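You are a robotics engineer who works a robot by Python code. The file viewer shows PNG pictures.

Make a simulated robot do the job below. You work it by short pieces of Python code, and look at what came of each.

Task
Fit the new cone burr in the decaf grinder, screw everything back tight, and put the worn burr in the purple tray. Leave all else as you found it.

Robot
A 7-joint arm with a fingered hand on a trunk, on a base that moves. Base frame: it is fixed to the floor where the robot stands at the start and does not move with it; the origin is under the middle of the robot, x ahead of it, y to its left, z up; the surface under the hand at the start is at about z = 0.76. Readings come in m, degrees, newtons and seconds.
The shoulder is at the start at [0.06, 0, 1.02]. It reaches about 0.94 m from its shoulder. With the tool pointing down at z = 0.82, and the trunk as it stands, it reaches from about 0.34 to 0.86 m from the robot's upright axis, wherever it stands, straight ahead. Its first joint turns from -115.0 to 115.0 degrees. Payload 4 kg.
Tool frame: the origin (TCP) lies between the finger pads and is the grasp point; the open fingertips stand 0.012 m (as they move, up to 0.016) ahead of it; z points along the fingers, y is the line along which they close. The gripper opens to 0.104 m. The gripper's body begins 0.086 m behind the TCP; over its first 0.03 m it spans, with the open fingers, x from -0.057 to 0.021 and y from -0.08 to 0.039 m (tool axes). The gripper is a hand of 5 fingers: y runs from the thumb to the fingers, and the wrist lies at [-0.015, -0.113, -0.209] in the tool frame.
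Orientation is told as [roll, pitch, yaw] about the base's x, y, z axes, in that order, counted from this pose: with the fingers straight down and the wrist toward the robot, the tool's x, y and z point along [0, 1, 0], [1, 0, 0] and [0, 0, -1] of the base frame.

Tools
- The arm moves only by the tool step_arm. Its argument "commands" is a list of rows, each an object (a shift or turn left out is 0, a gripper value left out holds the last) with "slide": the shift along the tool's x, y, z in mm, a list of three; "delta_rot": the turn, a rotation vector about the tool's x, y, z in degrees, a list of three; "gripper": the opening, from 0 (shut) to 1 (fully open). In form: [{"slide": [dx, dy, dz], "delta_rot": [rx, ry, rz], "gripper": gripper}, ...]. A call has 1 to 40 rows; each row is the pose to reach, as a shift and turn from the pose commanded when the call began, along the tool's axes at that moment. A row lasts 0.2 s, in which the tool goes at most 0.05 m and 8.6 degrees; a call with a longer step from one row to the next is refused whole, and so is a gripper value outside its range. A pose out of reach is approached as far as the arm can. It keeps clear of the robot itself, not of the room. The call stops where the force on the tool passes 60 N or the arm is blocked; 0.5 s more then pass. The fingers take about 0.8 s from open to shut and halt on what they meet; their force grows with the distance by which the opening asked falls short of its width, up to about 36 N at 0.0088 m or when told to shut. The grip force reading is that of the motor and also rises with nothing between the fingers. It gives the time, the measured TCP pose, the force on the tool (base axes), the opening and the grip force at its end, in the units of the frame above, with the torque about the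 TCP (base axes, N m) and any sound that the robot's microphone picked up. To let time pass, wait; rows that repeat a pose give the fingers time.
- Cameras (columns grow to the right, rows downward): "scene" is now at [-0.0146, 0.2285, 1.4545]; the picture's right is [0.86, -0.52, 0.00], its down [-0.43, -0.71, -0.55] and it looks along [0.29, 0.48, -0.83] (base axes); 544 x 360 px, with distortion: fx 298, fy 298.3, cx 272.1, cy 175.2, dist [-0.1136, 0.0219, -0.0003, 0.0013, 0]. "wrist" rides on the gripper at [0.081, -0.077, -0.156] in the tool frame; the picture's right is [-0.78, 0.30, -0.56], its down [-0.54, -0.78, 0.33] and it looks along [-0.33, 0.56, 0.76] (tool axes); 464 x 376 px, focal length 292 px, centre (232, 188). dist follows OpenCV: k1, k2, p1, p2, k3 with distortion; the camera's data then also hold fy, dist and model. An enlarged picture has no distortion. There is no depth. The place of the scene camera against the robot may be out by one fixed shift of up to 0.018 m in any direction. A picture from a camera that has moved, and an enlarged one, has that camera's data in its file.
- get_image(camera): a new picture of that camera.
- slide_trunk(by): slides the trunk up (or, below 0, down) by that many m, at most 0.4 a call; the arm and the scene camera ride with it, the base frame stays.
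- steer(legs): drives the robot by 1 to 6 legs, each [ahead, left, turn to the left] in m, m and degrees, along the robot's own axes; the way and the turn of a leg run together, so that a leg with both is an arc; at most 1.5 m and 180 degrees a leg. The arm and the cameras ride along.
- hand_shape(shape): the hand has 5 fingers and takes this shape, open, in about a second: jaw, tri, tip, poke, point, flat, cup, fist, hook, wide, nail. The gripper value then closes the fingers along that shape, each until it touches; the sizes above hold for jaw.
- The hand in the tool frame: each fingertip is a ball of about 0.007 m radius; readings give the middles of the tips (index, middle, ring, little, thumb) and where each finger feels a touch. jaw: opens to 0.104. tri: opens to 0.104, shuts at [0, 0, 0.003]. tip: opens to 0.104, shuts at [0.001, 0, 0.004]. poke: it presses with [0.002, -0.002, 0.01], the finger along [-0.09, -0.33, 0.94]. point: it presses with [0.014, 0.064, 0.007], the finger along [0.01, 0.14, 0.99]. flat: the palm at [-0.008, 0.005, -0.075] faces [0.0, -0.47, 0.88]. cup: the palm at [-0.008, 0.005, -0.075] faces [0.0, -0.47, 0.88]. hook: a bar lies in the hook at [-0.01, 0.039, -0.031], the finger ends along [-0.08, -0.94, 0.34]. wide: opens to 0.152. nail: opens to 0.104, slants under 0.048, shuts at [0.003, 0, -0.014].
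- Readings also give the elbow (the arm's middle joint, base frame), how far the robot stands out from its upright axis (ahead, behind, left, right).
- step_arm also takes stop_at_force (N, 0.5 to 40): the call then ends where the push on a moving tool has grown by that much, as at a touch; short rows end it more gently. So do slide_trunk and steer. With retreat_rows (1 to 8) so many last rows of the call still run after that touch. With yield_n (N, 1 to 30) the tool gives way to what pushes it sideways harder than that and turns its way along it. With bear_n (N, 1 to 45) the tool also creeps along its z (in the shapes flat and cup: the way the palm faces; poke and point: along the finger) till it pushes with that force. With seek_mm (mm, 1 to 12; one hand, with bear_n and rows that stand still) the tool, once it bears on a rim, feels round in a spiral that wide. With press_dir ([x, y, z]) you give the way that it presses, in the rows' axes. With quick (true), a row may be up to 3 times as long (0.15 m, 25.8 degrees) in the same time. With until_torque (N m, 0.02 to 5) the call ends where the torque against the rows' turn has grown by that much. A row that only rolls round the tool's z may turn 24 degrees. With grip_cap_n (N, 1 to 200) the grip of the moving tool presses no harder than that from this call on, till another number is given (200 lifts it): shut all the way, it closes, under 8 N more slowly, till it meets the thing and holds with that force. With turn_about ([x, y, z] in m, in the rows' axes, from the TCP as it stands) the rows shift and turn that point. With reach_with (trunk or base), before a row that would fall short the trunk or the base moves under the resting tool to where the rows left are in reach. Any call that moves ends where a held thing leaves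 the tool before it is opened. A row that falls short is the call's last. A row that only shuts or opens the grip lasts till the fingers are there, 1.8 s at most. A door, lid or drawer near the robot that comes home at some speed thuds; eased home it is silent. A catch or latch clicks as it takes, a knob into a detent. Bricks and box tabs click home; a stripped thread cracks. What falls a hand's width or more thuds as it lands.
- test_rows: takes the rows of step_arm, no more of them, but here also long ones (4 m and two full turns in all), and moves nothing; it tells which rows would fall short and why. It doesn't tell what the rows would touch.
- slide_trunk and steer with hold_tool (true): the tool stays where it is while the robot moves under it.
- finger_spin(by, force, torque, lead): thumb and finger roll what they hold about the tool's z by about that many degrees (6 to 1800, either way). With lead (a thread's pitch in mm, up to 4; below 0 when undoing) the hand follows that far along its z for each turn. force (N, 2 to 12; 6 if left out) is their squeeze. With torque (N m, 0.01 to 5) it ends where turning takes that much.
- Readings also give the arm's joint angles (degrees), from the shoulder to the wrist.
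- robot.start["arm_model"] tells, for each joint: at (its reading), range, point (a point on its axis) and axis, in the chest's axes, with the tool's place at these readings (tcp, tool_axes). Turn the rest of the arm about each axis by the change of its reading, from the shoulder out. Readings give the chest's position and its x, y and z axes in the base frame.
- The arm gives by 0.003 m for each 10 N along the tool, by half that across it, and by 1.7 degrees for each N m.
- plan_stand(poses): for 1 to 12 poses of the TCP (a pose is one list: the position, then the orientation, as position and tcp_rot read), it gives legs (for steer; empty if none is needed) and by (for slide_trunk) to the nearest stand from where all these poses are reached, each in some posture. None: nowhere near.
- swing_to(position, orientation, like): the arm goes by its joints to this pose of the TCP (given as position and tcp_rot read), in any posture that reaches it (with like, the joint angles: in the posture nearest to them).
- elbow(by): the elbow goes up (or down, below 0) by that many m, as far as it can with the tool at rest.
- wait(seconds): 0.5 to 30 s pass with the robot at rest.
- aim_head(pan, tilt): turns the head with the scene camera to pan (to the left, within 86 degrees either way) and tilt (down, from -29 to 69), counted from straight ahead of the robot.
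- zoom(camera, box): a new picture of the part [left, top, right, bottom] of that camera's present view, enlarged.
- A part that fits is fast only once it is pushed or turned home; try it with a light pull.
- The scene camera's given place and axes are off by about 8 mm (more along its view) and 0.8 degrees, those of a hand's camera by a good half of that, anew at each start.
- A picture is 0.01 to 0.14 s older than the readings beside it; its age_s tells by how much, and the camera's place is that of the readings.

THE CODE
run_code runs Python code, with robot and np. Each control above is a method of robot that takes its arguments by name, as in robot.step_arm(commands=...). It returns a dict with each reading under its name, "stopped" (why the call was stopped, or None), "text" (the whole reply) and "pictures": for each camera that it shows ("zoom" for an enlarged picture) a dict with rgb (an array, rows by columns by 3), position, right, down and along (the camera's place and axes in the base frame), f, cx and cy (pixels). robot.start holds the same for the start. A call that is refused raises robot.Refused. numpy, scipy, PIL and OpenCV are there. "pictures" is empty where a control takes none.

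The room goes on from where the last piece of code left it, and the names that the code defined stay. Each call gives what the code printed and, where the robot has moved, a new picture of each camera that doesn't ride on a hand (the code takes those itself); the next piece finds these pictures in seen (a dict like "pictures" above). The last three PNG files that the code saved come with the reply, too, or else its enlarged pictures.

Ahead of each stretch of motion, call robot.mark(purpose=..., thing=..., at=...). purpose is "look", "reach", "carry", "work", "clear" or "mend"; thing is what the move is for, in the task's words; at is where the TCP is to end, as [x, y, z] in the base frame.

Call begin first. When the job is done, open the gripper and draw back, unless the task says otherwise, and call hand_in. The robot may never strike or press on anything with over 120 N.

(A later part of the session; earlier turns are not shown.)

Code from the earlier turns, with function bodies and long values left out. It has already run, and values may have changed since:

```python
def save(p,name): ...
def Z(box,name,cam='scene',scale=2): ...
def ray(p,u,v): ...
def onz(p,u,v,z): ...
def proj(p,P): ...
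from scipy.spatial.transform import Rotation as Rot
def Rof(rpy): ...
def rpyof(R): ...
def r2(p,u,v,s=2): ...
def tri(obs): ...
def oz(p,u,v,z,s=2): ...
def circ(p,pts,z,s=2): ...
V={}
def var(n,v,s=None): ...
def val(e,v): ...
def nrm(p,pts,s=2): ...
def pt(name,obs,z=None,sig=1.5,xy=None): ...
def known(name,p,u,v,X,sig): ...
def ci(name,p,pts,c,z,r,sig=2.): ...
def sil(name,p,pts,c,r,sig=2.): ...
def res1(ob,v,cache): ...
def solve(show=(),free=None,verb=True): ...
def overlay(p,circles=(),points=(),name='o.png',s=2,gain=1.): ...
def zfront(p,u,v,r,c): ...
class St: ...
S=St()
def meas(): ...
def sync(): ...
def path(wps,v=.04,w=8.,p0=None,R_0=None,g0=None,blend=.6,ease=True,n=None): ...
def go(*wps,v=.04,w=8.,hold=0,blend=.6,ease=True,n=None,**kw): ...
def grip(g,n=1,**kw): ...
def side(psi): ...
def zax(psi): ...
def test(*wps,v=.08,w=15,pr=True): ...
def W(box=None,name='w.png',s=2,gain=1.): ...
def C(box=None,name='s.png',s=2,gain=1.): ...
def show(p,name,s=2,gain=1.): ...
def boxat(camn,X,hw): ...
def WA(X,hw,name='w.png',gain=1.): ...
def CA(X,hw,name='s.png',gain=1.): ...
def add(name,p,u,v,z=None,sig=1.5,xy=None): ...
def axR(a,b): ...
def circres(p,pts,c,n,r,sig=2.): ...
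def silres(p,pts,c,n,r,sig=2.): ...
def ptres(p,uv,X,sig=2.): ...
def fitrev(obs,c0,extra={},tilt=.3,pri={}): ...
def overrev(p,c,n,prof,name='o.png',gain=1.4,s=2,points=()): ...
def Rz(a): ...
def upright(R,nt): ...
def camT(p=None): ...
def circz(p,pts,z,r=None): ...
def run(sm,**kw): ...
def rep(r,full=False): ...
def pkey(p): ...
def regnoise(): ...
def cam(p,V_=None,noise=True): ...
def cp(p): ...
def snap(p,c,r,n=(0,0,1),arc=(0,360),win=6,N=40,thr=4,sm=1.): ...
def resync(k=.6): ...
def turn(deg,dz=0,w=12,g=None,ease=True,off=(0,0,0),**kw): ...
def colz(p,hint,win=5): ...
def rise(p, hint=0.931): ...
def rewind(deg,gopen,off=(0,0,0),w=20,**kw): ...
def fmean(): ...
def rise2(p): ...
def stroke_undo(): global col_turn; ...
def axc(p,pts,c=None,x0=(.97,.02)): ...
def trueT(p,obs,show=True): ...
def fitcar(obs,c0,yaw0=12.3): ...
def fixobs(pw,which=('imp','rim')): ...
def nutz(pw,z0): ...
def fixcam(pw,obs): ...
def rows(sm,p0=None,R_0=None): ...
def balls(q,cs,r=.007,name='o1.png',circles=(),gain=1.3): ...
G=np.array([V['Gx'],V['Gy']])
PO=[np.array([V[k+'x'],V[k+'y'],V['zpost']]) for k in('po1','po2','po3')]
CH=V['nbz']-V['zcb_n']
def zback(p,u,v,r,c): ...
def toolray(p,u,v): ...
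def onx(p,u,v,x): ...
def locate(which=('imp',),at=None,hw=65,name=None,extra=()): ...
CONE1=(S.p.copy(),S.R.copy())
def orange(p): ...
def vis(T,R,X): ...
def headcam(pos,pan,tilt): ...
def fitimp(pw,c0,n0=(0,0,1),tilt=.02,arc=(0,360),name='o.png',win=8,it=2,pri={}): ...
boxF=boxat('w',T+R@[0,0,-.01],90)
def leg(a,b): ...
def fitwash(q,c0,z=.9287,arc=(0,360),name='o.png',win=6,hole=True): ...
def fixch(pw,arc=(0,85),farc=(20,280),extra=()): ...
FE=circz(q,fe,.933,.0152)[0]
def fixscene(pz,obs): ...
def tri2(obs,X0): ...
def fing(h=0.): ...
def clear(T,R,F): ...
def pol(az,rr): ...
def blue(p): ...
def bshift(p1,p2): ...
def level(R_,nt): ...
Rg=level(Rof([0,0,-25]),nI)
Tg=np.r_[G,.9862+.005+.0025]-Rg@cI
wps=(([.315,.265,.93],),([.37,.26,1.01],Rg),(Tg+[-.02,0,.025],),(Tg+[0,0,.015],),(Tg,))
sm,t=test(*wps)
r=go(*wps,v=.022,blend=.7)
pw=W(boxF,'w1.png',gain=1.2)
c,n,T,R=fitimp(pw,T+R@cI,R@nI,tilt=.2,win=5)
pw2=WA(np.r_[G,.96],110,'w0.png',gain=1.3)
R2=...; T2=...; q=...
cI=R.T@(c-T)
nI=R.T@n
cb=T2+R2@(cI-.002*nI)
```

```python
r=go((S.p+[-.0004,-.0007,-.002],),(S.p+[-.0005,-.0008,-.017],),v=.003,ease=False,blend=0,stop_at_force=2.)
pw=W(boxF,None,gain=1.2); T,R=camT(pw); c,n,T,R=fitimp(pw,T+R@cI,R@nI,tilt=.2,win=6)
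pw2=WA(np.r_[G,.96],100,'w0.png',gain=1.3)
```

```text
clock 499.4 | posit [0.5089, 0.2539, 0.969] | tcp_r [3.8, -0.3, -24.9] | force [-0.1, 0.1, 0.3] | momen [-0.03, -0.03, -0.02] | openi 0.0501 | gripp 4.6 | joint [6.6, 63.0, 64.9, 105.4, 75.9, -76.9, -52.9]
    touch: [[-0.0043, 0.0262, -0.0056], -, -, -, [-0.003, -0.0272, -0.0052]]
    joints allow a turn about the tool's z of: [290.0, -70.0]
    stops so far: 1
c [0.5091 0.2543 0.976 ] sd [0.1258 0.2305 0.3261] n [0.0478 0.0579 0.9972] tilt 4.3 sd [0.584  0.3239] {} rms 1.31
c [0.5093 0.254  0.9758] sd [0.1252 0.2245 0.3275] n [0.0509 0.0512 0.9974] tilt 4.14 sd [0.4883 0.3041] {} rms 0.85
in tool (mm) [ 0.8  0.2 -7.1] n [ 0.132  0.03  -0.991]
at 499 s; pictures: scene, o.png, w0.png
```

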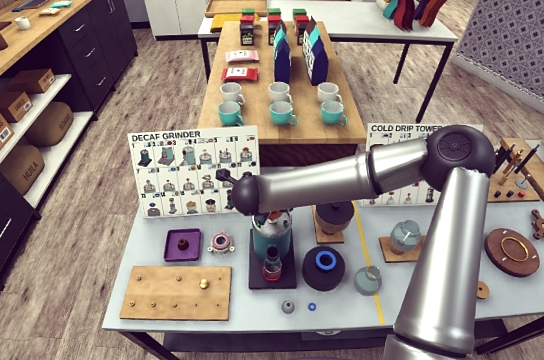

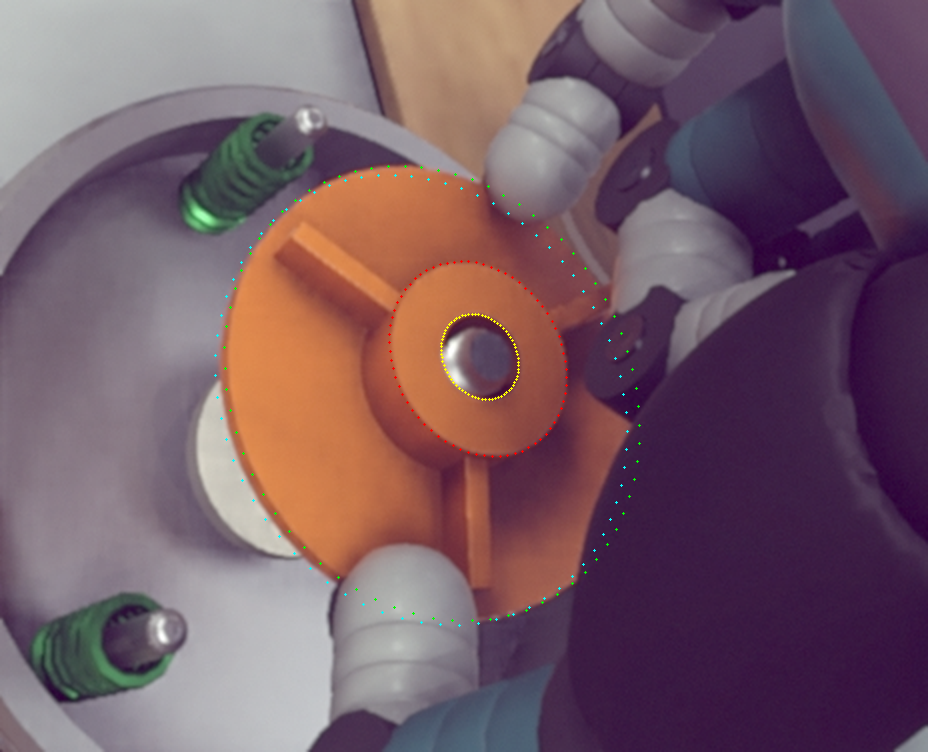

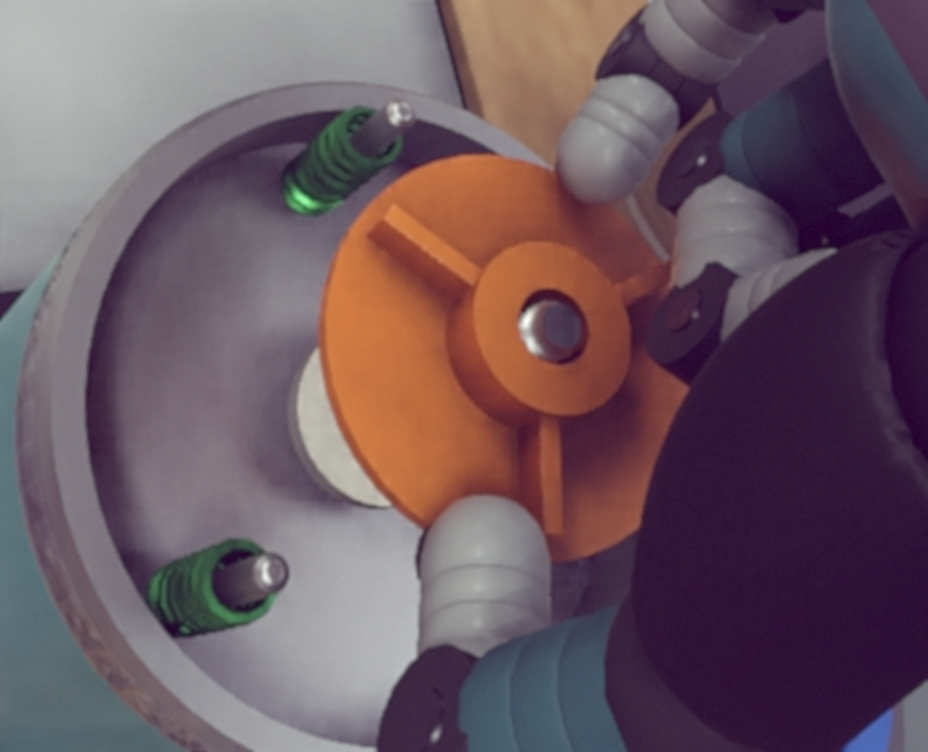

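```python
r=go((np.r_[S.p[:2]+[-.0001,-.0002],.953],),v=.003,ease=False,blend=0,stop_at_force=2.5)
pw=W(boxF,'w1.png',gain=1.2)
if not r['stopped']:
    r=grip(.54,n=2)
    pw2=WA(np.r_[G,.95],100,'w0.png',gain=1.3)
    q,T,R=fixch(pw2,arc=(20,170),farc=(0,1)) if False else (None,None,None)
```

```text
clock 500.5 | posit [0.5082, 0.2535, 0.9673] | tcp_r [3.8, -0.3, -24.9] | force [0.1, 0.4, -1.1] | momen [0.03, -0.01, 0.02] | openi 0.0501 | gripp 4.8 | joint [6.5, 63.1, 64.6, 105.4, 75.8, -76.7, -52.7]
    touch: [[-0.0041, 0.0271, -0.0071], -, -, -, [-0.003, -0.0261, -0.0042]]
    joints allow a turn about the tool's z of: [290.0, -70.0]
    stops so far: 1
    stopped in row 3: the force on the tool changed by as much as was asked; the commanded pose now lies on the row's line, as far along as the tool got
at 501 s; pictures: scene, w1.png
```

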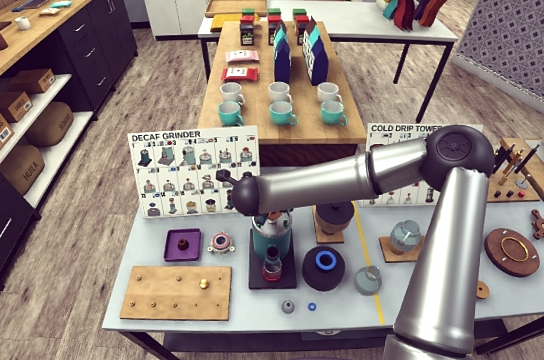

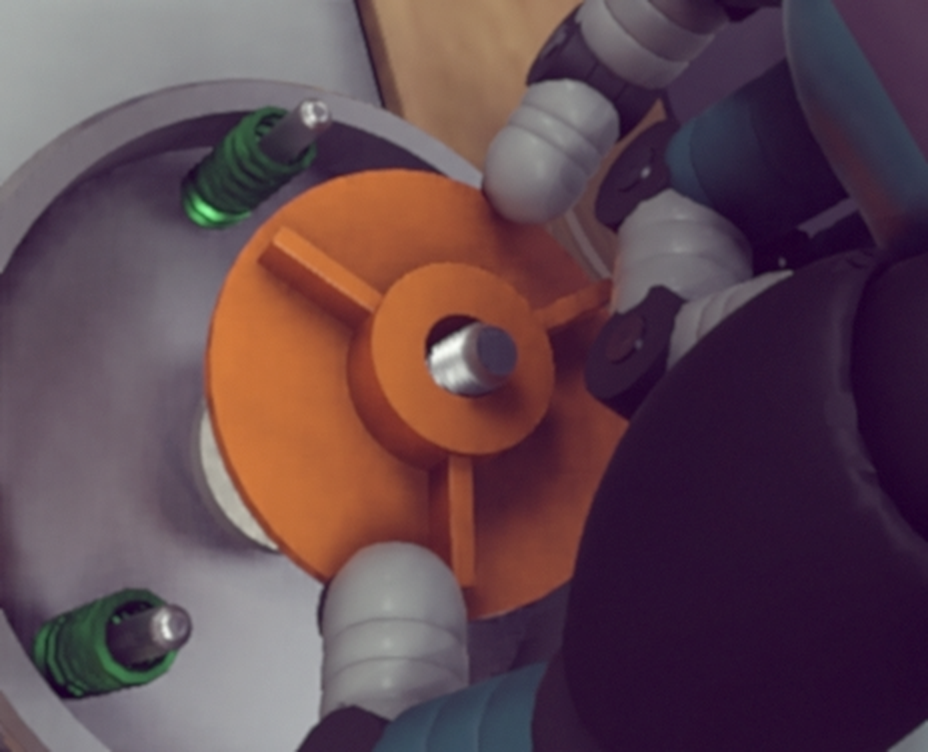

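```python
pw2=WA(np.r_[G,.96],100,None); 
q,T2,R2=fixch(pw,arc=(20,60),farc=(100,160),extra=[((315,114),(*PO[0][:2],.9597),None,1.5),((172,627),(*PO[1][:2],.9597),None,1.5),((497,350),(*G,.9862),None,1.5)])
c0=oz(cp(q),461,356,.9825)-[0,0,.009]
c,n,T,R=fitimp(q,c0,n,tilt=.2,win=6)
print('bottom off',((c-.002*n)[:2]-G)*1000,'z',(c-.002*n)[2],'top off',((c+.009*n)[:2]-G)*1000,'cmd',S.p,'true',T2)
```

```text
true TCP [0.5085 0.2536 0.9665] corr [ 0.114  -0.3737  0.5919] rms 0.3
true TCP [0.5085 0.2536 0.9665] corr [ 0.107  -0.3733  0.5914] rms 0.3
c [0.5088 0.256  0.9733] sd [0.1481 0.3171 0.4359] n [0.0503 0.0536 0.9973] tilt 4.22 sd [0.5469 0.3623] {} rms 2.03
c [0.5087 0.2559 0.9735] sd [0.1442 0.3352 0.4236] n [0.066  0.0742 0.9951] tilt 5.7 sd [0.7279 0.3243] {} rms 1.1
in tool (mm) [ 2.6 -0.8 -6.8] n [ 0.158  0.033 -0.987]
bottom off [-0.4539  1.5847] z 0.971516459837502 top off [0.2717 2.4005] cmd [0.5081 0.2535 0.9673] true [0.5085 0.2536 0.9665]
at 501 s; pictures: o.png
```

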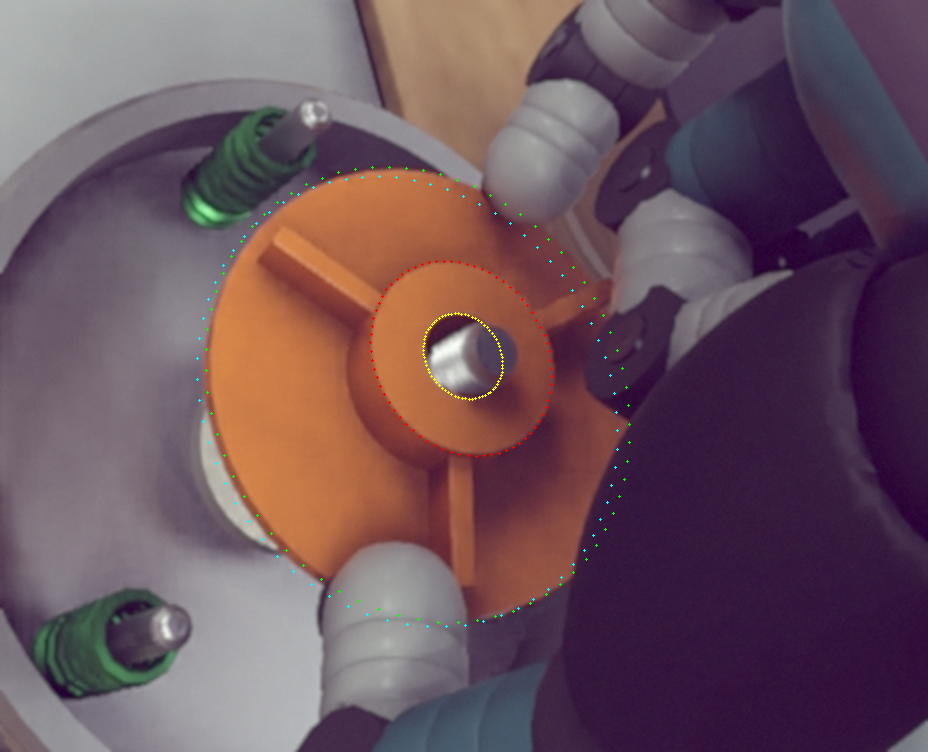

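```python
cI=R.T@(c-T); nn=np.array([.04,.045,1.]); nn/=np.linalg.norm(nn)
Rn=level(S.R,S.R.T@nn); pc_=S.p+S.R@cI; Pn=pc_-Rn@cI; print(rpyof(Rn),(Pn-S.p)*1000)
r=go((Pn+[0,0,.0003],Rn),(Pn+[0,0,-.014],Rn),v=.002,w=1.5,ease=False,blend=0,stop_at_force=4)
pw=W(boxF,'w1.png',gain=1.2)
```

```text
[  6.7496  -1.4175 -25.0664] [ 0.2805  0.3155 -0.0972]
clock 502.8 | posit [0.5078, 0.2544, 0.9539] | tcp_r [6.7, -1.2, -25.0] | force [1.1, 1.2, 0.0] | momen [0.0, -0.05, 0.01] | openi 0.0501 | gripp 4.7 | joint [6.8, 64.2, 63.0, 107.6, 71.3, -74.8, -47.6]
    touch: [[-0.0035, 0.0271, -0.0056], -, -, -, [-0.0021, -0.0275, -0.0051]]
    joints allow a turn about the tool's z of: [290.0, -260.0]
    stops so far: 1
at 503 s; pictures: scene, w1.png
```

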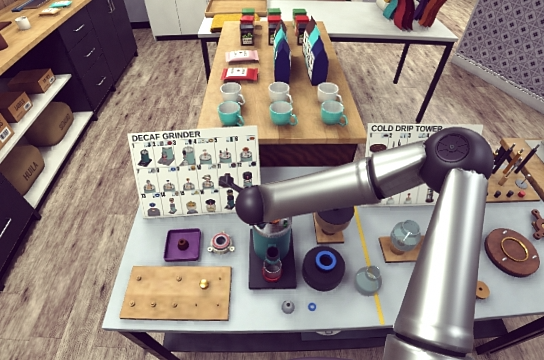

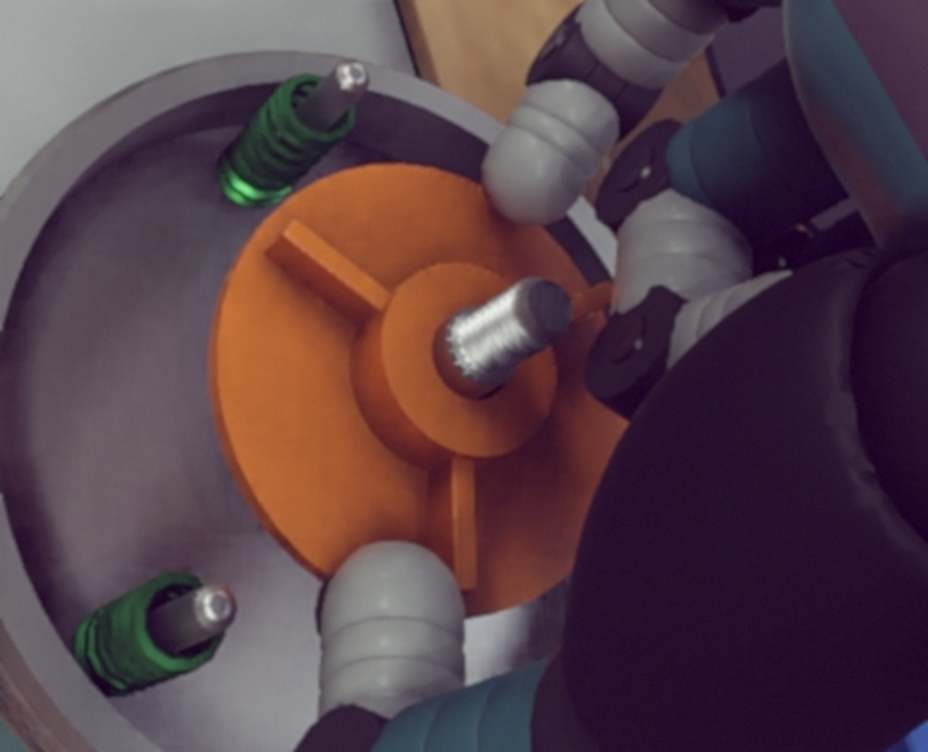

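```python
r=go((S.p+[0,0,-.012],),v=.003,ease=False,blend=0,stop_at_force=4)
r=grip(.54,n=2)
robot.mark(purpose='mend',thing='new cone burr',at=[.335,.175,.777])
r=go((S.p+[0,0,.055],),v=.012,stop_at_force=5) if False else go((S.p+[0,0,.058],),v=.015)
pw2=WA(np.r_[G,.945],80,'w0.png',gain=1.3)
q,T,R=fixch(pw2,arc=(20,170),farc=(0,1)) if False else fixcam(pw2,[(snap(pw2,(*G,.9404),.05,arc=(20,170),win=6,N=20),(*G,.9404),.05,3)])
c,n,T,R=fitimp(q,np.r_[G,.936],tilt=.05,win=6)
```

```text
clock 504.4 | posit [0.5094, 0.2543, 0.9411] | tcp_r [6.7, -1.2, -25.1] | force [-0.2, -0.5, 0.3] | momen [0.0, -0.01, 0.0] | openi 0.0501 | gripp 4.9 | joint [6.0, 65.5, 61.6, 107.3, 69.9, -74.4, -46.4]
    touch: [[-0.0046, 0.0271, -0.006], -, -, -, [-0.0036, -0.0267, -0.0049]]
    joints allow a turn about the tool's z of: [290.0, -260.0]
    stops so far: 1
clock 505.8 | posit [0.5095, 0.2541, 0.9414] | tcp_r [6.8, -1.2, -25.0] | force [0.7, 0.3, 0.4] | momen [0.02, 0.01, 0.01] | openi 0.0558 | gripp 0.0 | joint [6.1, 65.5, 61.7, 107.3, 69.9, -74.3, -46.4]
    mean force: [-0.13, -0.12, 0.17]
    joints allow a turn about the tool's z of: [290.0, -260.0]
    stops so far: 1
clock 507.5 | posit [0.5092, 0.2526, 0.9981] | tcp_r [6.8, -1.2, -25.2] | force [0.4, 0.2, -0.9] | momen [-0.02, -0.01, 0.0] | openi 0.0558 | gripp 0.2 | joint [9.2, 59.4, 67.9, 107.8, 76.9, -76.1, -51.9]
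    joints allow a turn about the tool's z of: [290.0, -70.0]
    stops so far: 1
true TCP [0.5081 0.2536 0.9985] corr [1.1486 0.1258 0.6073] rms 0.28
c [0.5088 0.2547 0.9367] sd [0.1198 0.1797 0.4459] n [ 0.0043 -0.0052  1.    ] tilt 0.39 sd [0.3361 0.3519] {} rms 0.54
c [0.5088 0.2547 0.9367] sd [0.1197 0.1793 0.4451] n [ 0.0046 -0.0042  1.    ] tilt 0.36 sd [0.3359 0.3517] {} rms 0.48
in tool (mm) [-5.9 -1.  61.6] n [ 0.114  0.026 -0.993]
at 507 s; pictures: scene, w0.png, o.png
```

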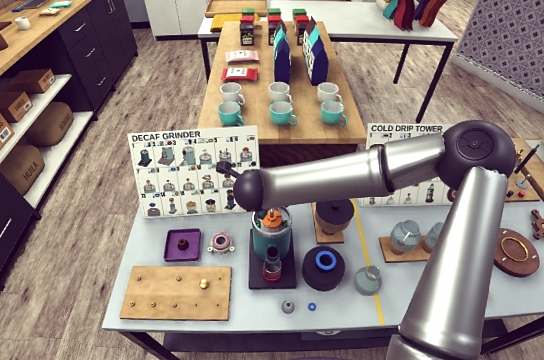

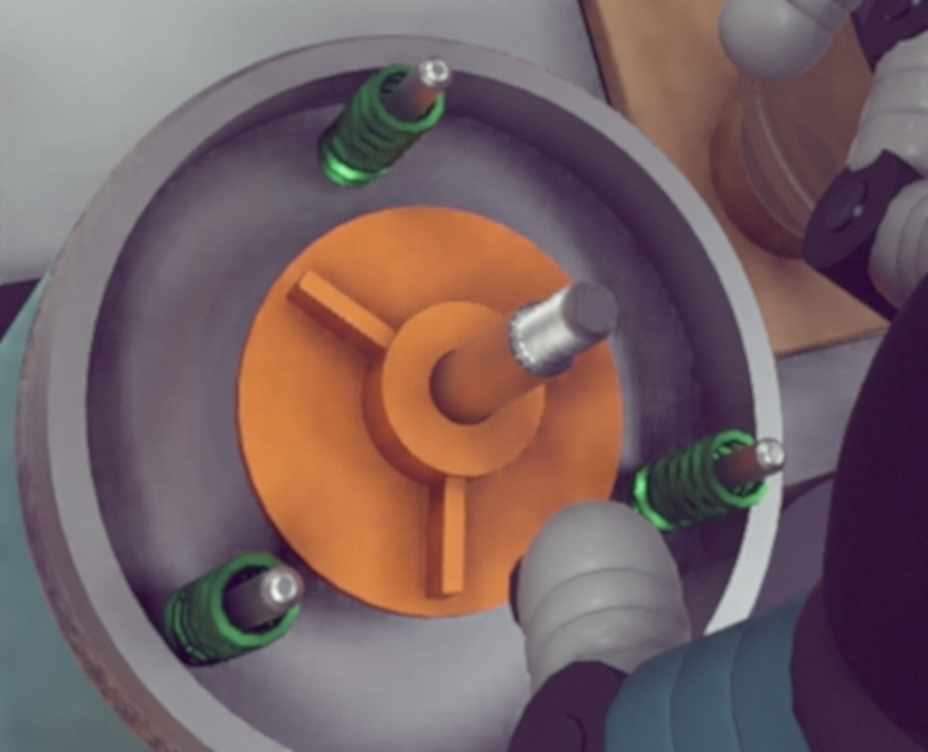

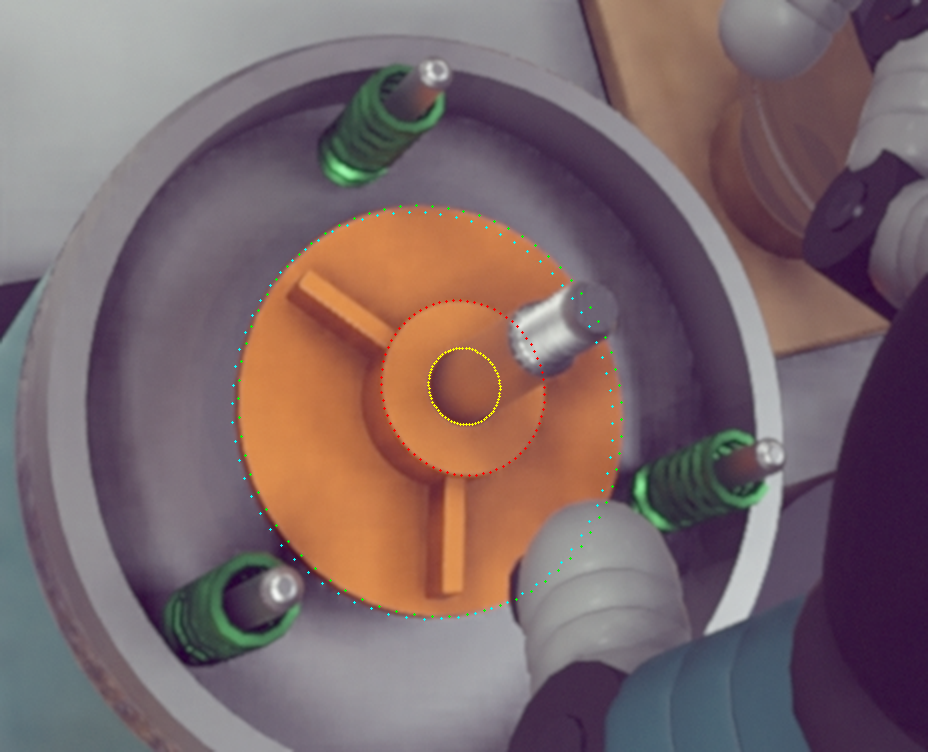

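```python
Rc=Rof([0,0,-18]); Tc=CONE1[0].copy(); Tc[2]=.7765
robot.mark(purpose='reach',thing='new cone burr',at=[float(x) for x in Tc])
r=rep(robot.hand_shape(shape='tip')); S.g=1.
wps=((S.p+[-.015,-.005,.02],None,.9),([.39,.2,1.01],Rc,.6),([.338,.177,.93],Rc,.45),(Tc+[0,0,.03],Rc,.42))
sm,t=test(*wps,(Tc,)); assert 'every row' in t
r=go(*wps,v=.04,blend=.45,grip_cap_n=200); assert not r['stopped'] and 'out of reach' not in r['text']
pw=WA(Tc,70,'w0.png',gain=1.3); print(CH, {k:round(V[k],4) for k in V if 'cone' in k})
pz=CA(np.r_[G,.94],30,'c1.png',gain=1.2)
```

```text
clock 508.4 | posit [0.5091, 0.2526, 0.998] | tcp_r [6.7, -1.2, -25.0] | force [0.5, 0.3, 0.6] | momen [0.02, -0.01, 0.03] | openi 0.0958 | gripp 0.1 | joint [9.1, 59.4, 67.8, 107.8, 76.9, -76.1, -51.9]
    stops so far: 1
5 every row is in reach

clock 511.1 | posit [0.3341, 0.1718, 0.8073] | tcp_r [0.2, 0.1, -17.9] | force [1.4, -0.4, 0.3] | momen [0.01, -0.01, 0.0] | openi 0.043 | gripp 0.0 | joint [-1.4, 79.6, 42.9, 129.5, 49.2, -82.3, -18.5]
    joints allow a turn about the tool's z of: [250.0, -300.0]
    stops so far: 1
0.0234155625837692 {'zcone': 0.9452, 'rcone': 0.0185}
at 511 s; pictures: scene, w0.png, c1.png
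```

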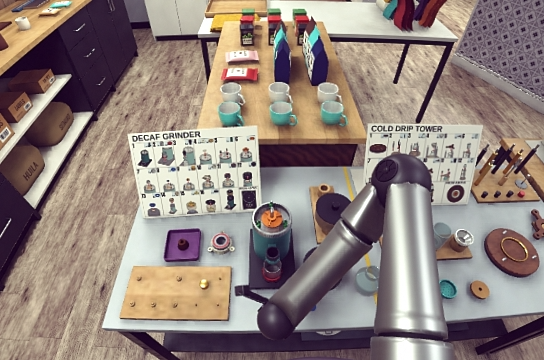

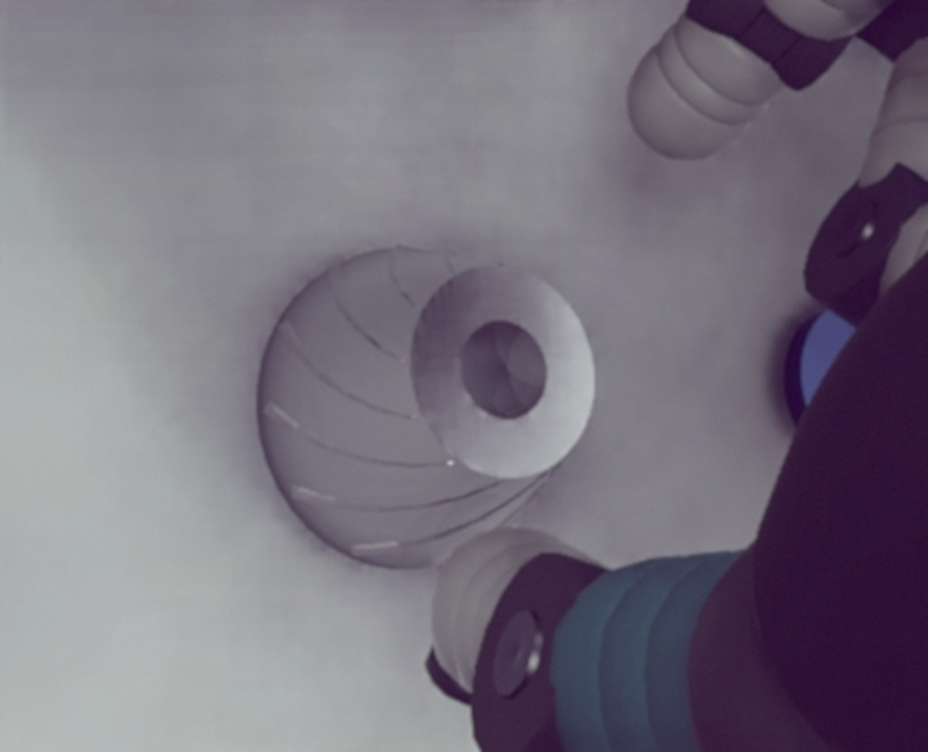

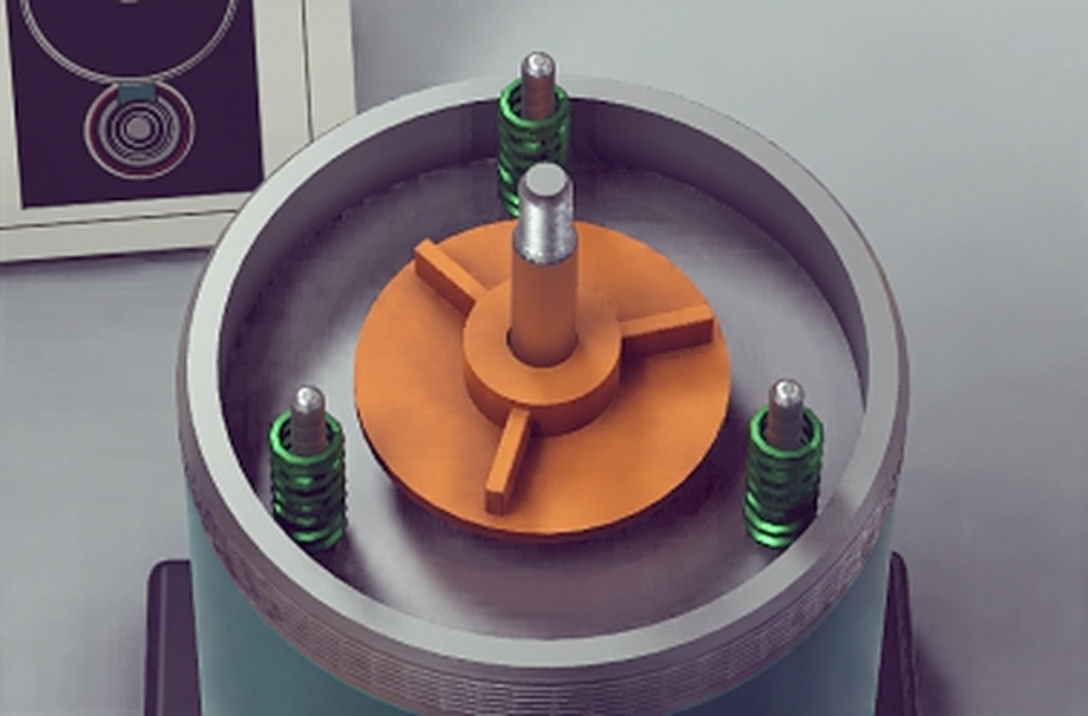

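```python
def fitcone(pw,c0,n0=(0,0,1),tilt=.01,pri={},name='o.png',win=7):
    c,n=np.array(c0,float),np.array(n0,float); az=np.degrees(np.arctan2(*(np.array(pw['position'])[:2]-c[:2])[::-1]))
    for w in (win,3):
        obs=[('c',pw,snap(pw,c,.0185,n=n,arc=(az-75,az+60),win=w,N=20,thr=3),0,.0185),('c',pw,snap(pw,c+CH*n,.0116,n=n,win=w,N=24,thr=3),CH,.0116),('c',pw,snap(pw,c+CH*n,.0053,n=n,win=w,N=18,thr=3),CH,.0053)]
        c,n,_=fitrev([o for o in obs if len(o[2])],c,tilt=tilt,pri=pri)
    overrev(pw,c,n,[(0,.0185),(CH,.0116),(CH,.0053)],name=name)
    T,R=camT(pw); print('in tool (mm): bottom',(R.T@(c-T)*1000).round(1),'top',(R.T@(c+CH*n-T)*1000).round(1),'n',(R.T@n).round(3)); return c,n,T,R
c,n,T,R=fitcone(pw,oz(cp(pw),503,370,.7845)-[0,0,CH],pri={'z':(.761,.0007)}); print(T,S.p,S.r['position'])
```

```text
c [0.3346 0.1738 0.7593] sd [0.1401 0.1972 0.4535] n [ 0.0082 -0.0109  0.9999] tilt 0.78 sd [0.2966 0.2789] {} rms 0.57
c [0.3346 0.1738 0.7594] sd [0.1388 0.1962 0.4506] n [ 0.0062 -0.009   0.9999] tilt 0.63 sd [0.2969 0.2786] {} rms 0.46
in tool (mm): bottom [ 0.9 -0.8 46.6] top [ 0.8 -0.6 23.2] n [-0.004  0.006 -1.   ]
[0.3351 0.1725 0.806 ] [0.335  0.175  0.8065] [0.3341, 0.1718, 0.8073]
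at 511 s; pictures: o.png
```

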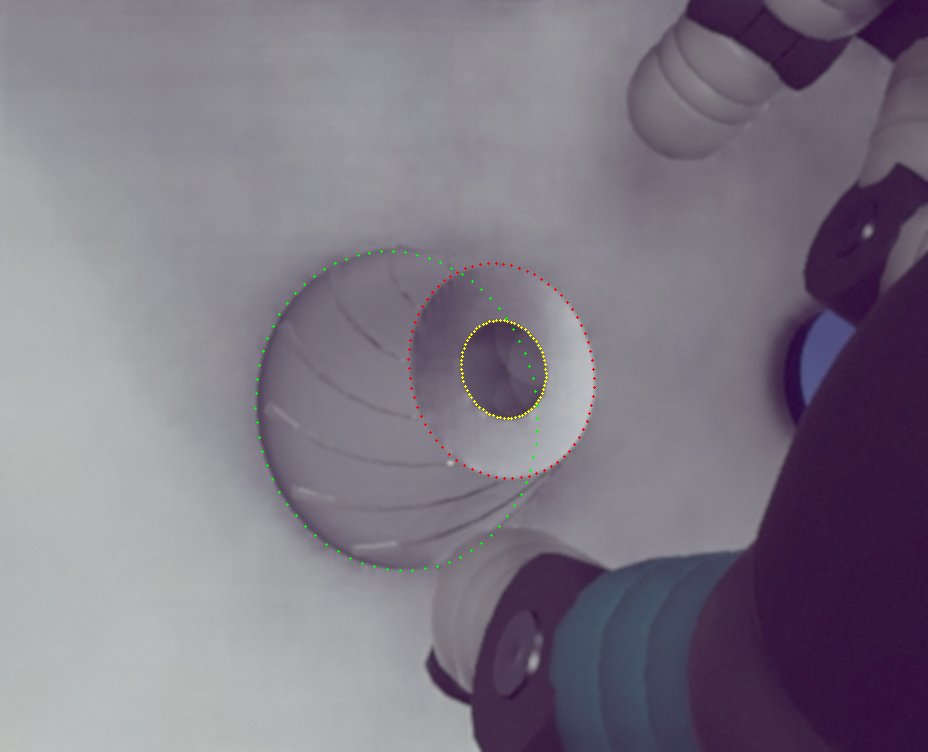

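```python
Tc=np.array([.3352,.1738,.7765])
r=go((Tc,None,.39),v=.008,stop_at_force=3)
boxC=boxat('w',S.p+[0,0,-.004],70); pw=W(boxC,'w0.png',gain=1.3); c,n,T,R=fitcone(pw,c,pri={'z':(.7605,.0007)}); ct=R.T@(c-T)
if abs(ct[0]-.0004)<.0013 and abs(ct[1]+.001)<.002:
    r=grip(0,n=2,grip_cap_n=10); print(r['fingertips'])
    pw=W(boxC,'w0.png',gain=1.3); c,n,T,R=fitcone(pw,c,pri={'z':(.7605,.0007)})
```

```text
clock 512.9 | posit [0.3344, 0.1719, 0.7769] | tcp_r [0.2, 0.1, -17.9] | force [-0.3, -0.2, 0.3] | momen [0.0, -0.03, 0.03] | openi 0.0398 | gripp 0.1 | joint [-2.5, 84.3, 39.9, 126.0, 45.5, -82.2, -17.3]
    joints allow a turn about the tool's z of: [260.0, -110.0]
    stops so far: 1
c [0.3336 0.1734 0.7597] sd [0.1505 0.1807 0.3355] n [ 0.0129 -0.0147  0.9998] tilt 1.12 sd [0.292  0.3033] {} rms 2.08
c [0.3337 0.1733 0.7596] sd [0.167  0.187  0.3432] n [ 0.0103 -0.0157  0.9998] tilt 1.08 sd [0.2891 0.3275] {} rms 0.56
in tool (mm): bottom [-0.  -0.7 16. ] top [-0.2 -0.4 -7.4] n [-0.008  0.011 -1.   ]
clock 514.3 | posit [0.3345, 0.172, 0.7771] | tcp_r [0.2, 0.1, -17.9] | force [0.4, -0.1, 1.0] | momen [0.0, 0.01, -0.03] | openi 0.0209 | gripp 9.4 | joint [-2.5, 84.3, 39.9, 126.0, 45.6, -82.2, -17.3]
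    mean force: [0.25, -0.17, 0.37]
    touch: [[0.0005, 0.0128, 0.0061], -, -, -, [0.0008, -0.0167, 0.0052]]
    joints allow a turn about the tool's z of: [260.0, -110.0]
    stops so far: 1
[[-0.0002, 0.0169, 0.0044], [-0.0074, -0.0034, -0.0521], [-0.0249, -0.0071, -0.0606], [-0.036, -0.0087, -0.0657], [0.0004, -0.0219, 0.0028]]
c [0.3329 0.1734 0.7592] sd [0.1718 0.2004 0.3672] n [ 0.0008 -0.0124  0.9999] tilt 0.71 sd [0.295  0.3237] {} rms 2.2
c [0.3326 0.1737 0.7596] sd [0.1614 0.1897 0.3554] n [ 0.0058 -0.0136  0.9999] tilt 0.85 sd [0.2899 0.3182] {} rms 0.81
in tool (mm): bottom [-0.2 -1.9 16.2] top [-0.3 -1.7 -7.2] n [-0.008  0.006 -1.   ]
at 514 s; pictures: scene, w0.png, o.png
```

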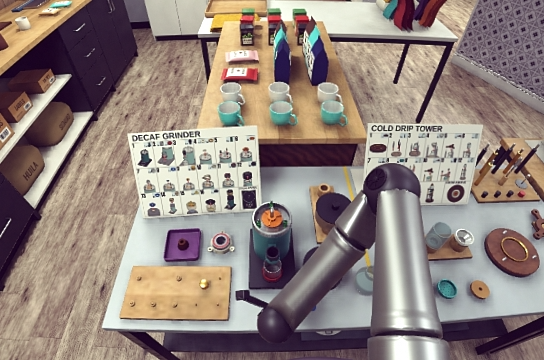

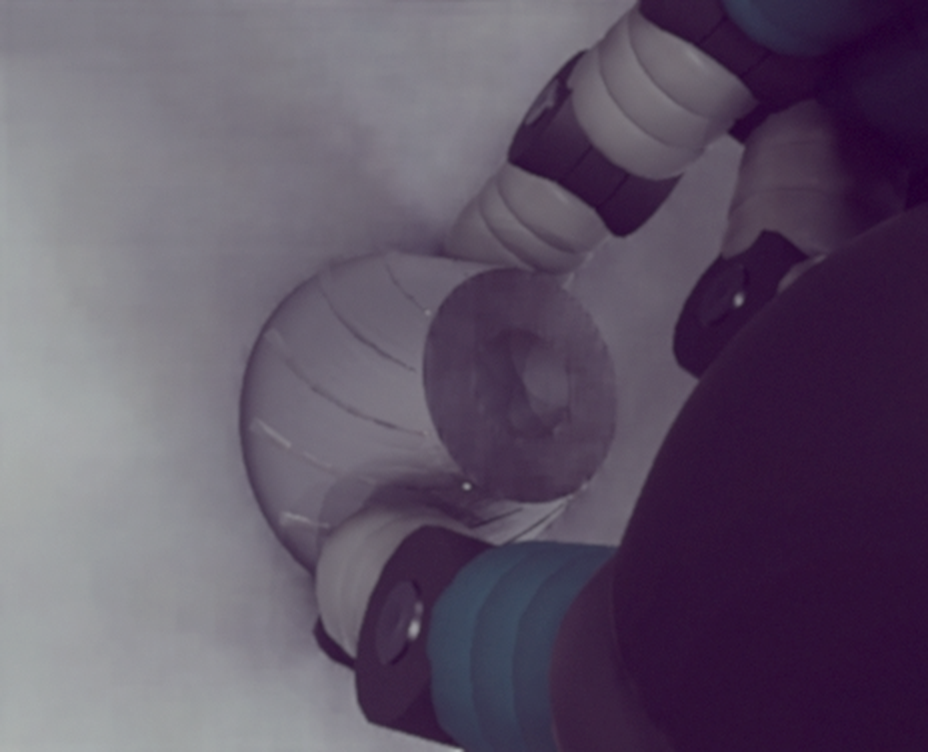

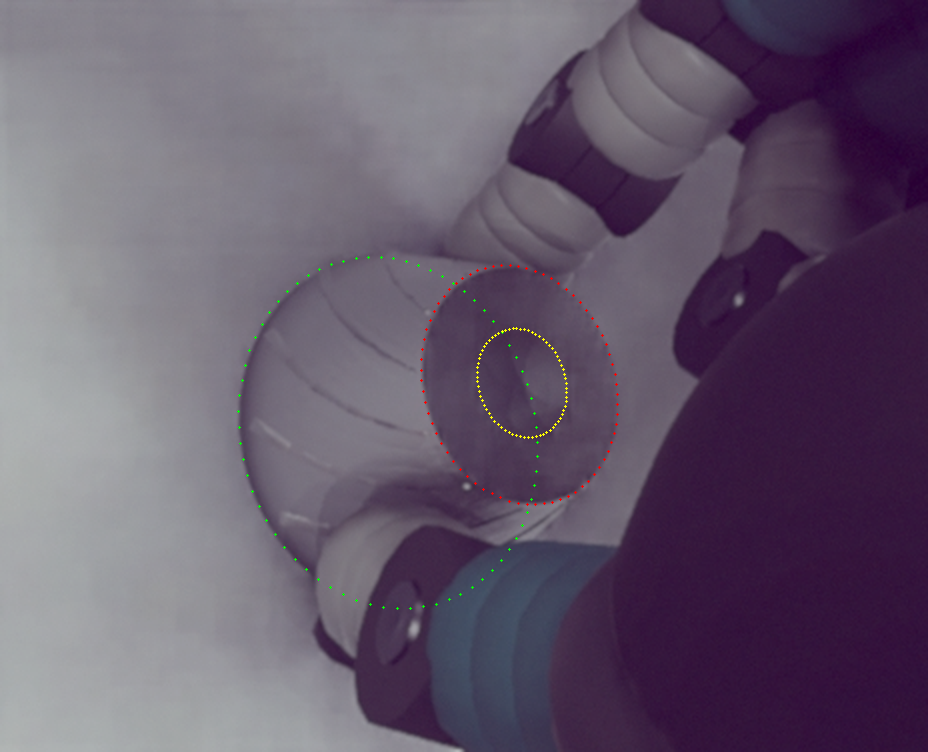

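```python
cC=R.T@(c-T); Tg=np.r_[G,.9902]-Rc@cC; print(Tg)
robot.mark(purpose='carry',thing='new cone burr',at=[float(Tg[0]),float(Tg[1]),.9615])
wps=((S.p+[0,0,.03],),([.34,.178,.93],),([.40,.205,1.025],),(Tg+[-.012,-.005,.022],),(Tg+[0,0,.012],),(Tg,))
r=go(*wps,v=.025,blend=.55); assert not r['stopped'] and 'out of reach' not in r['text']
pw=W(boxC,'w1.png',gain=1.3); T,R=camT(pw); c,n,T,R=fitcone(pw,T+R@cC,tilt=.1,name='o1.png',win=6); cC=R.T@(c-T); nC=R.T@n
pw2=WA(np.r_[G,.96],100,'w0.png',gain=1.3)
```

```text
[0.5108 0.2537 1.0064]
clock 518.4 | posit [0.5119, 0.2538, 1.0069] | tcp_r [0.2, 0.1, -17.9] | force [0.1, -0.5, -1.2] | momen [0.04, 0.04, -0.02] | openi 0.0208 | gripp 10.5 | joint [8.5, 58.3, 67.9, 104.7, 80.9, -75.4, -65.0]
    touch: [[0.0002, 0.0134, 0.006], -, -, -, [0.0011, -0.016, 0.0053]]
    joints allow a turn about the tool's z of: [290.0, -80.0]
    stops so far: 1
c [0.5086 0.254  0.9902] sd [0.1725 0.2042 0.4021] n [ 0.0135 -0.0118  0.9998] tilt 1.02 sd [0.3218 0.3519] {} rms 1.11
c [0.5087 0.2538 0.9898] sd [0.1734 0.1994 0.386 ] n [ 0.0156 -0.0171  0.9997] tilt 1.33 sd [0.3247 0.3643] {} rms 0.4
in tool (mm): bottom [-0.1 -1.8 16.9] top [-0.3 -1.4 -6.5] n [-0.009  0.019 -1.   ]
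at 518 s; pictures: scene, w1.png, o1.png, w0.png
```

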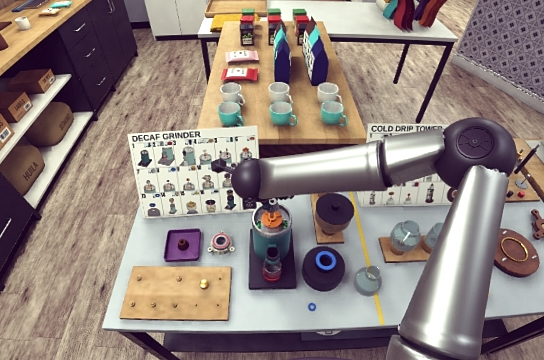

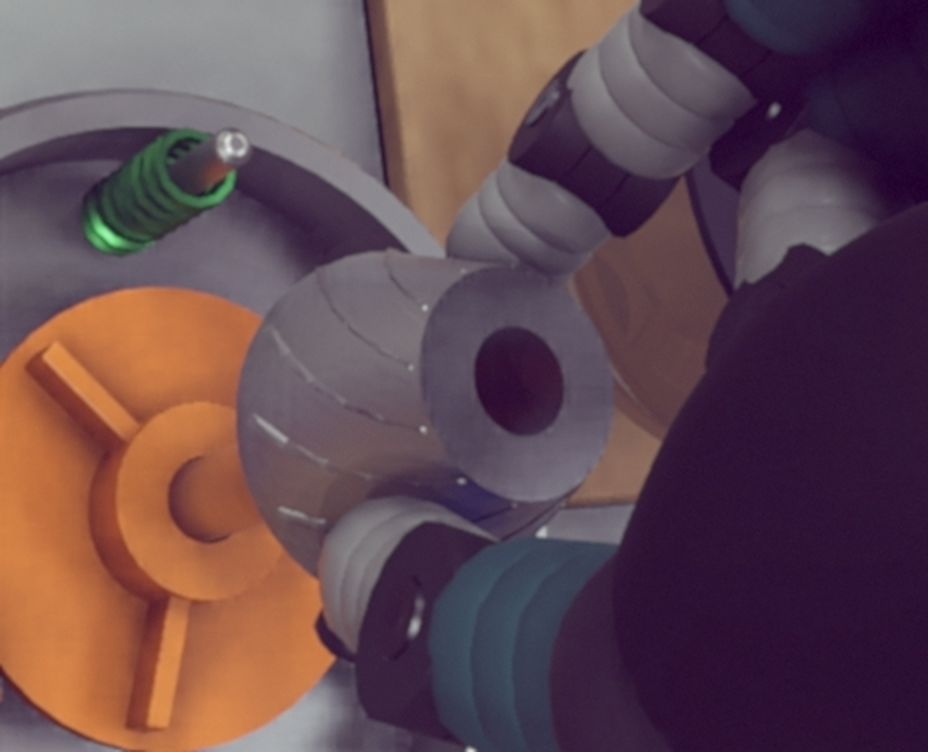

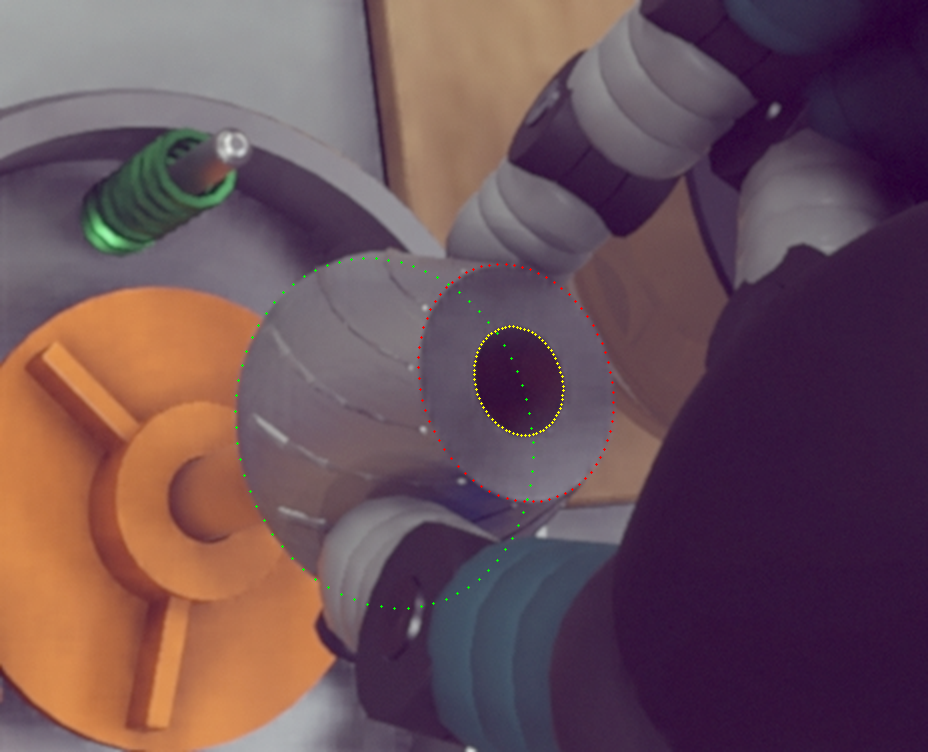

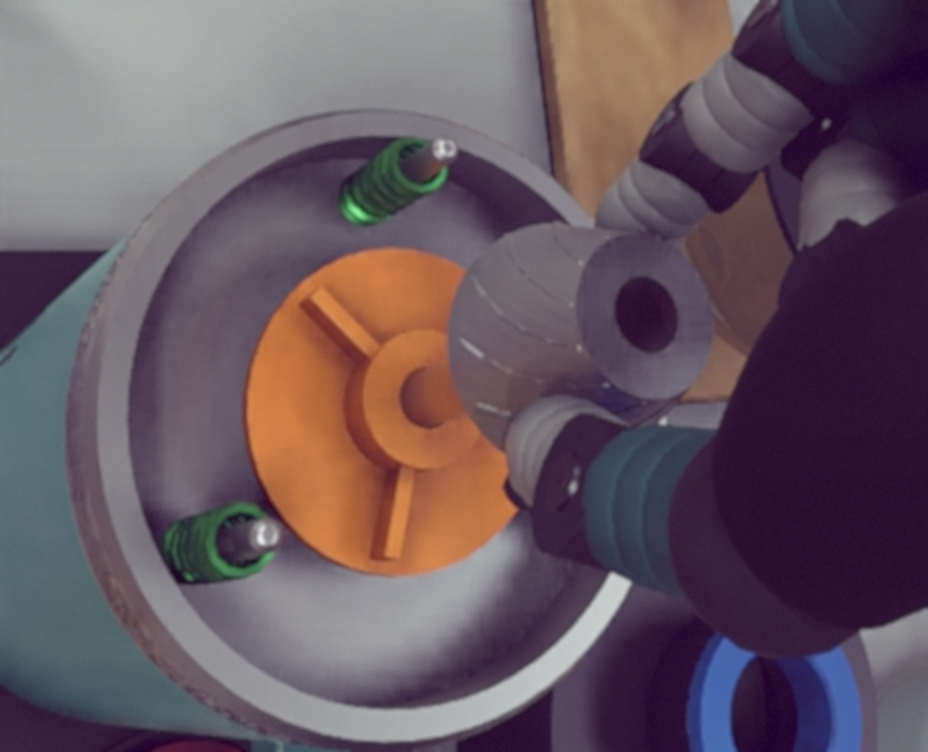

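```python
def fixr(pw,posts=(),arc=(20,230),extra=()):
    q=pw
    for w in (7,3):
        ob=[(snap(q,(*G,.9404),.05,arc=arc,win=w,N=28),(*G,.9404),.05,3)]+[(uv,(*PO[i][:2],.9597),None,1.5) for i,uv in posts]+list(extra)
        q,T,R=fixcam(pw,ob)
    return q,T,R
q,T2,R2=fixr(pw2,[(0,(445,150)),(1,(265,534))])
cb=T2+R2@cC; e=G-cb[:2]; print('bottom',cb,'err',e*1000,'cmd',S.p)
assert np.linalg.norm(e)<.0012
r=go((S.p+np.r_[e*.6,-.002],),(S.p+np.r_[e*.6,-.016],),v=.003,ease=False,blend=0,stop_at_force=3)
pw=W(boxC,None); T,R=camT(pw); c,n,T,R=fitcone(pw,T+R@cC,tilt=.1,name='o1.png',win=6); cC=R.T@(c-T); nC=R.T@n
pw2=WA(np.r_[G,.96],100,'w0.png',gain=1.3); q,T2,R2=fixr(pw2); cb=T2+R2@cC; e=G-cb[:2]; print('bottom',cb,'err',e*1000,'cmd',S.p)
```

```text
true TCP [0.511  0.2542 1.0077] corr [0.5382 0.9251 1.0077] rms 0.31
true TCP [0.511  0.2542 1.0077] corr [0.5371 0.9208 1.0108] rms 0.32
bottom [0.5092 0.2548 0.9908] err [-0.2605 -0.5964] cmd [0.5108 0.2537 1.0064]
clock 520.0 | posit [0.5109, 0.254, 0.9893] | tcp_r [0.2, 0.1, -17.9] | force [-0.4, 0.4, -1.1] | momen [-0.02, -0.01, -0.01] | openi 0.0208 | gripp 10.5 | joint [8.0, 60.3, 66.7, 105.0, 78.6, -75.2, -63.3]
    touch: [[0.0001, 0.0127, 0.0058], -, -, -, [0.0015, -0.016, 0.0049]]
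    joints allow a turn about the tool's z of: [290.0, -80.0]
    stops so far: 1
c [0.5089 0.2544 0.974 ] sd [0.1652 0.2009 0.3765] n [ 0.0217 -0.0109  0.9997] tilt 1.39 sd [0.3155 0.3245] {} rms 1.33
c [0.509  0.2542 0.9737] sd [0.1589 0.1901 0.3643] n [ 0.02   -0.0124  0.9997] tilt 1.35 sd [0.3101 0.3277] {} rms 0.66
in tool (mm): bottom [ 0.  -2.1 16.6] top [-0.  -1.6 -6.8] n [-0.002  0.021 -1.   ]
true TCP [0.5101 0.2539 0.9904] corr [-0.8714  0.4936  0.154 ] rms 0.18
true TCP [0.5101 0.2539 0.9904] corr [-0.8743  0.502   0.2003] rms 0.18
bottom [0.5082 0.2547 0.9739] err [ 0.8166 -0.507 ] cmd [0.5107 0.2534 0.9904]
at 520 s; pictures: scene, o1.png, w0.png
```

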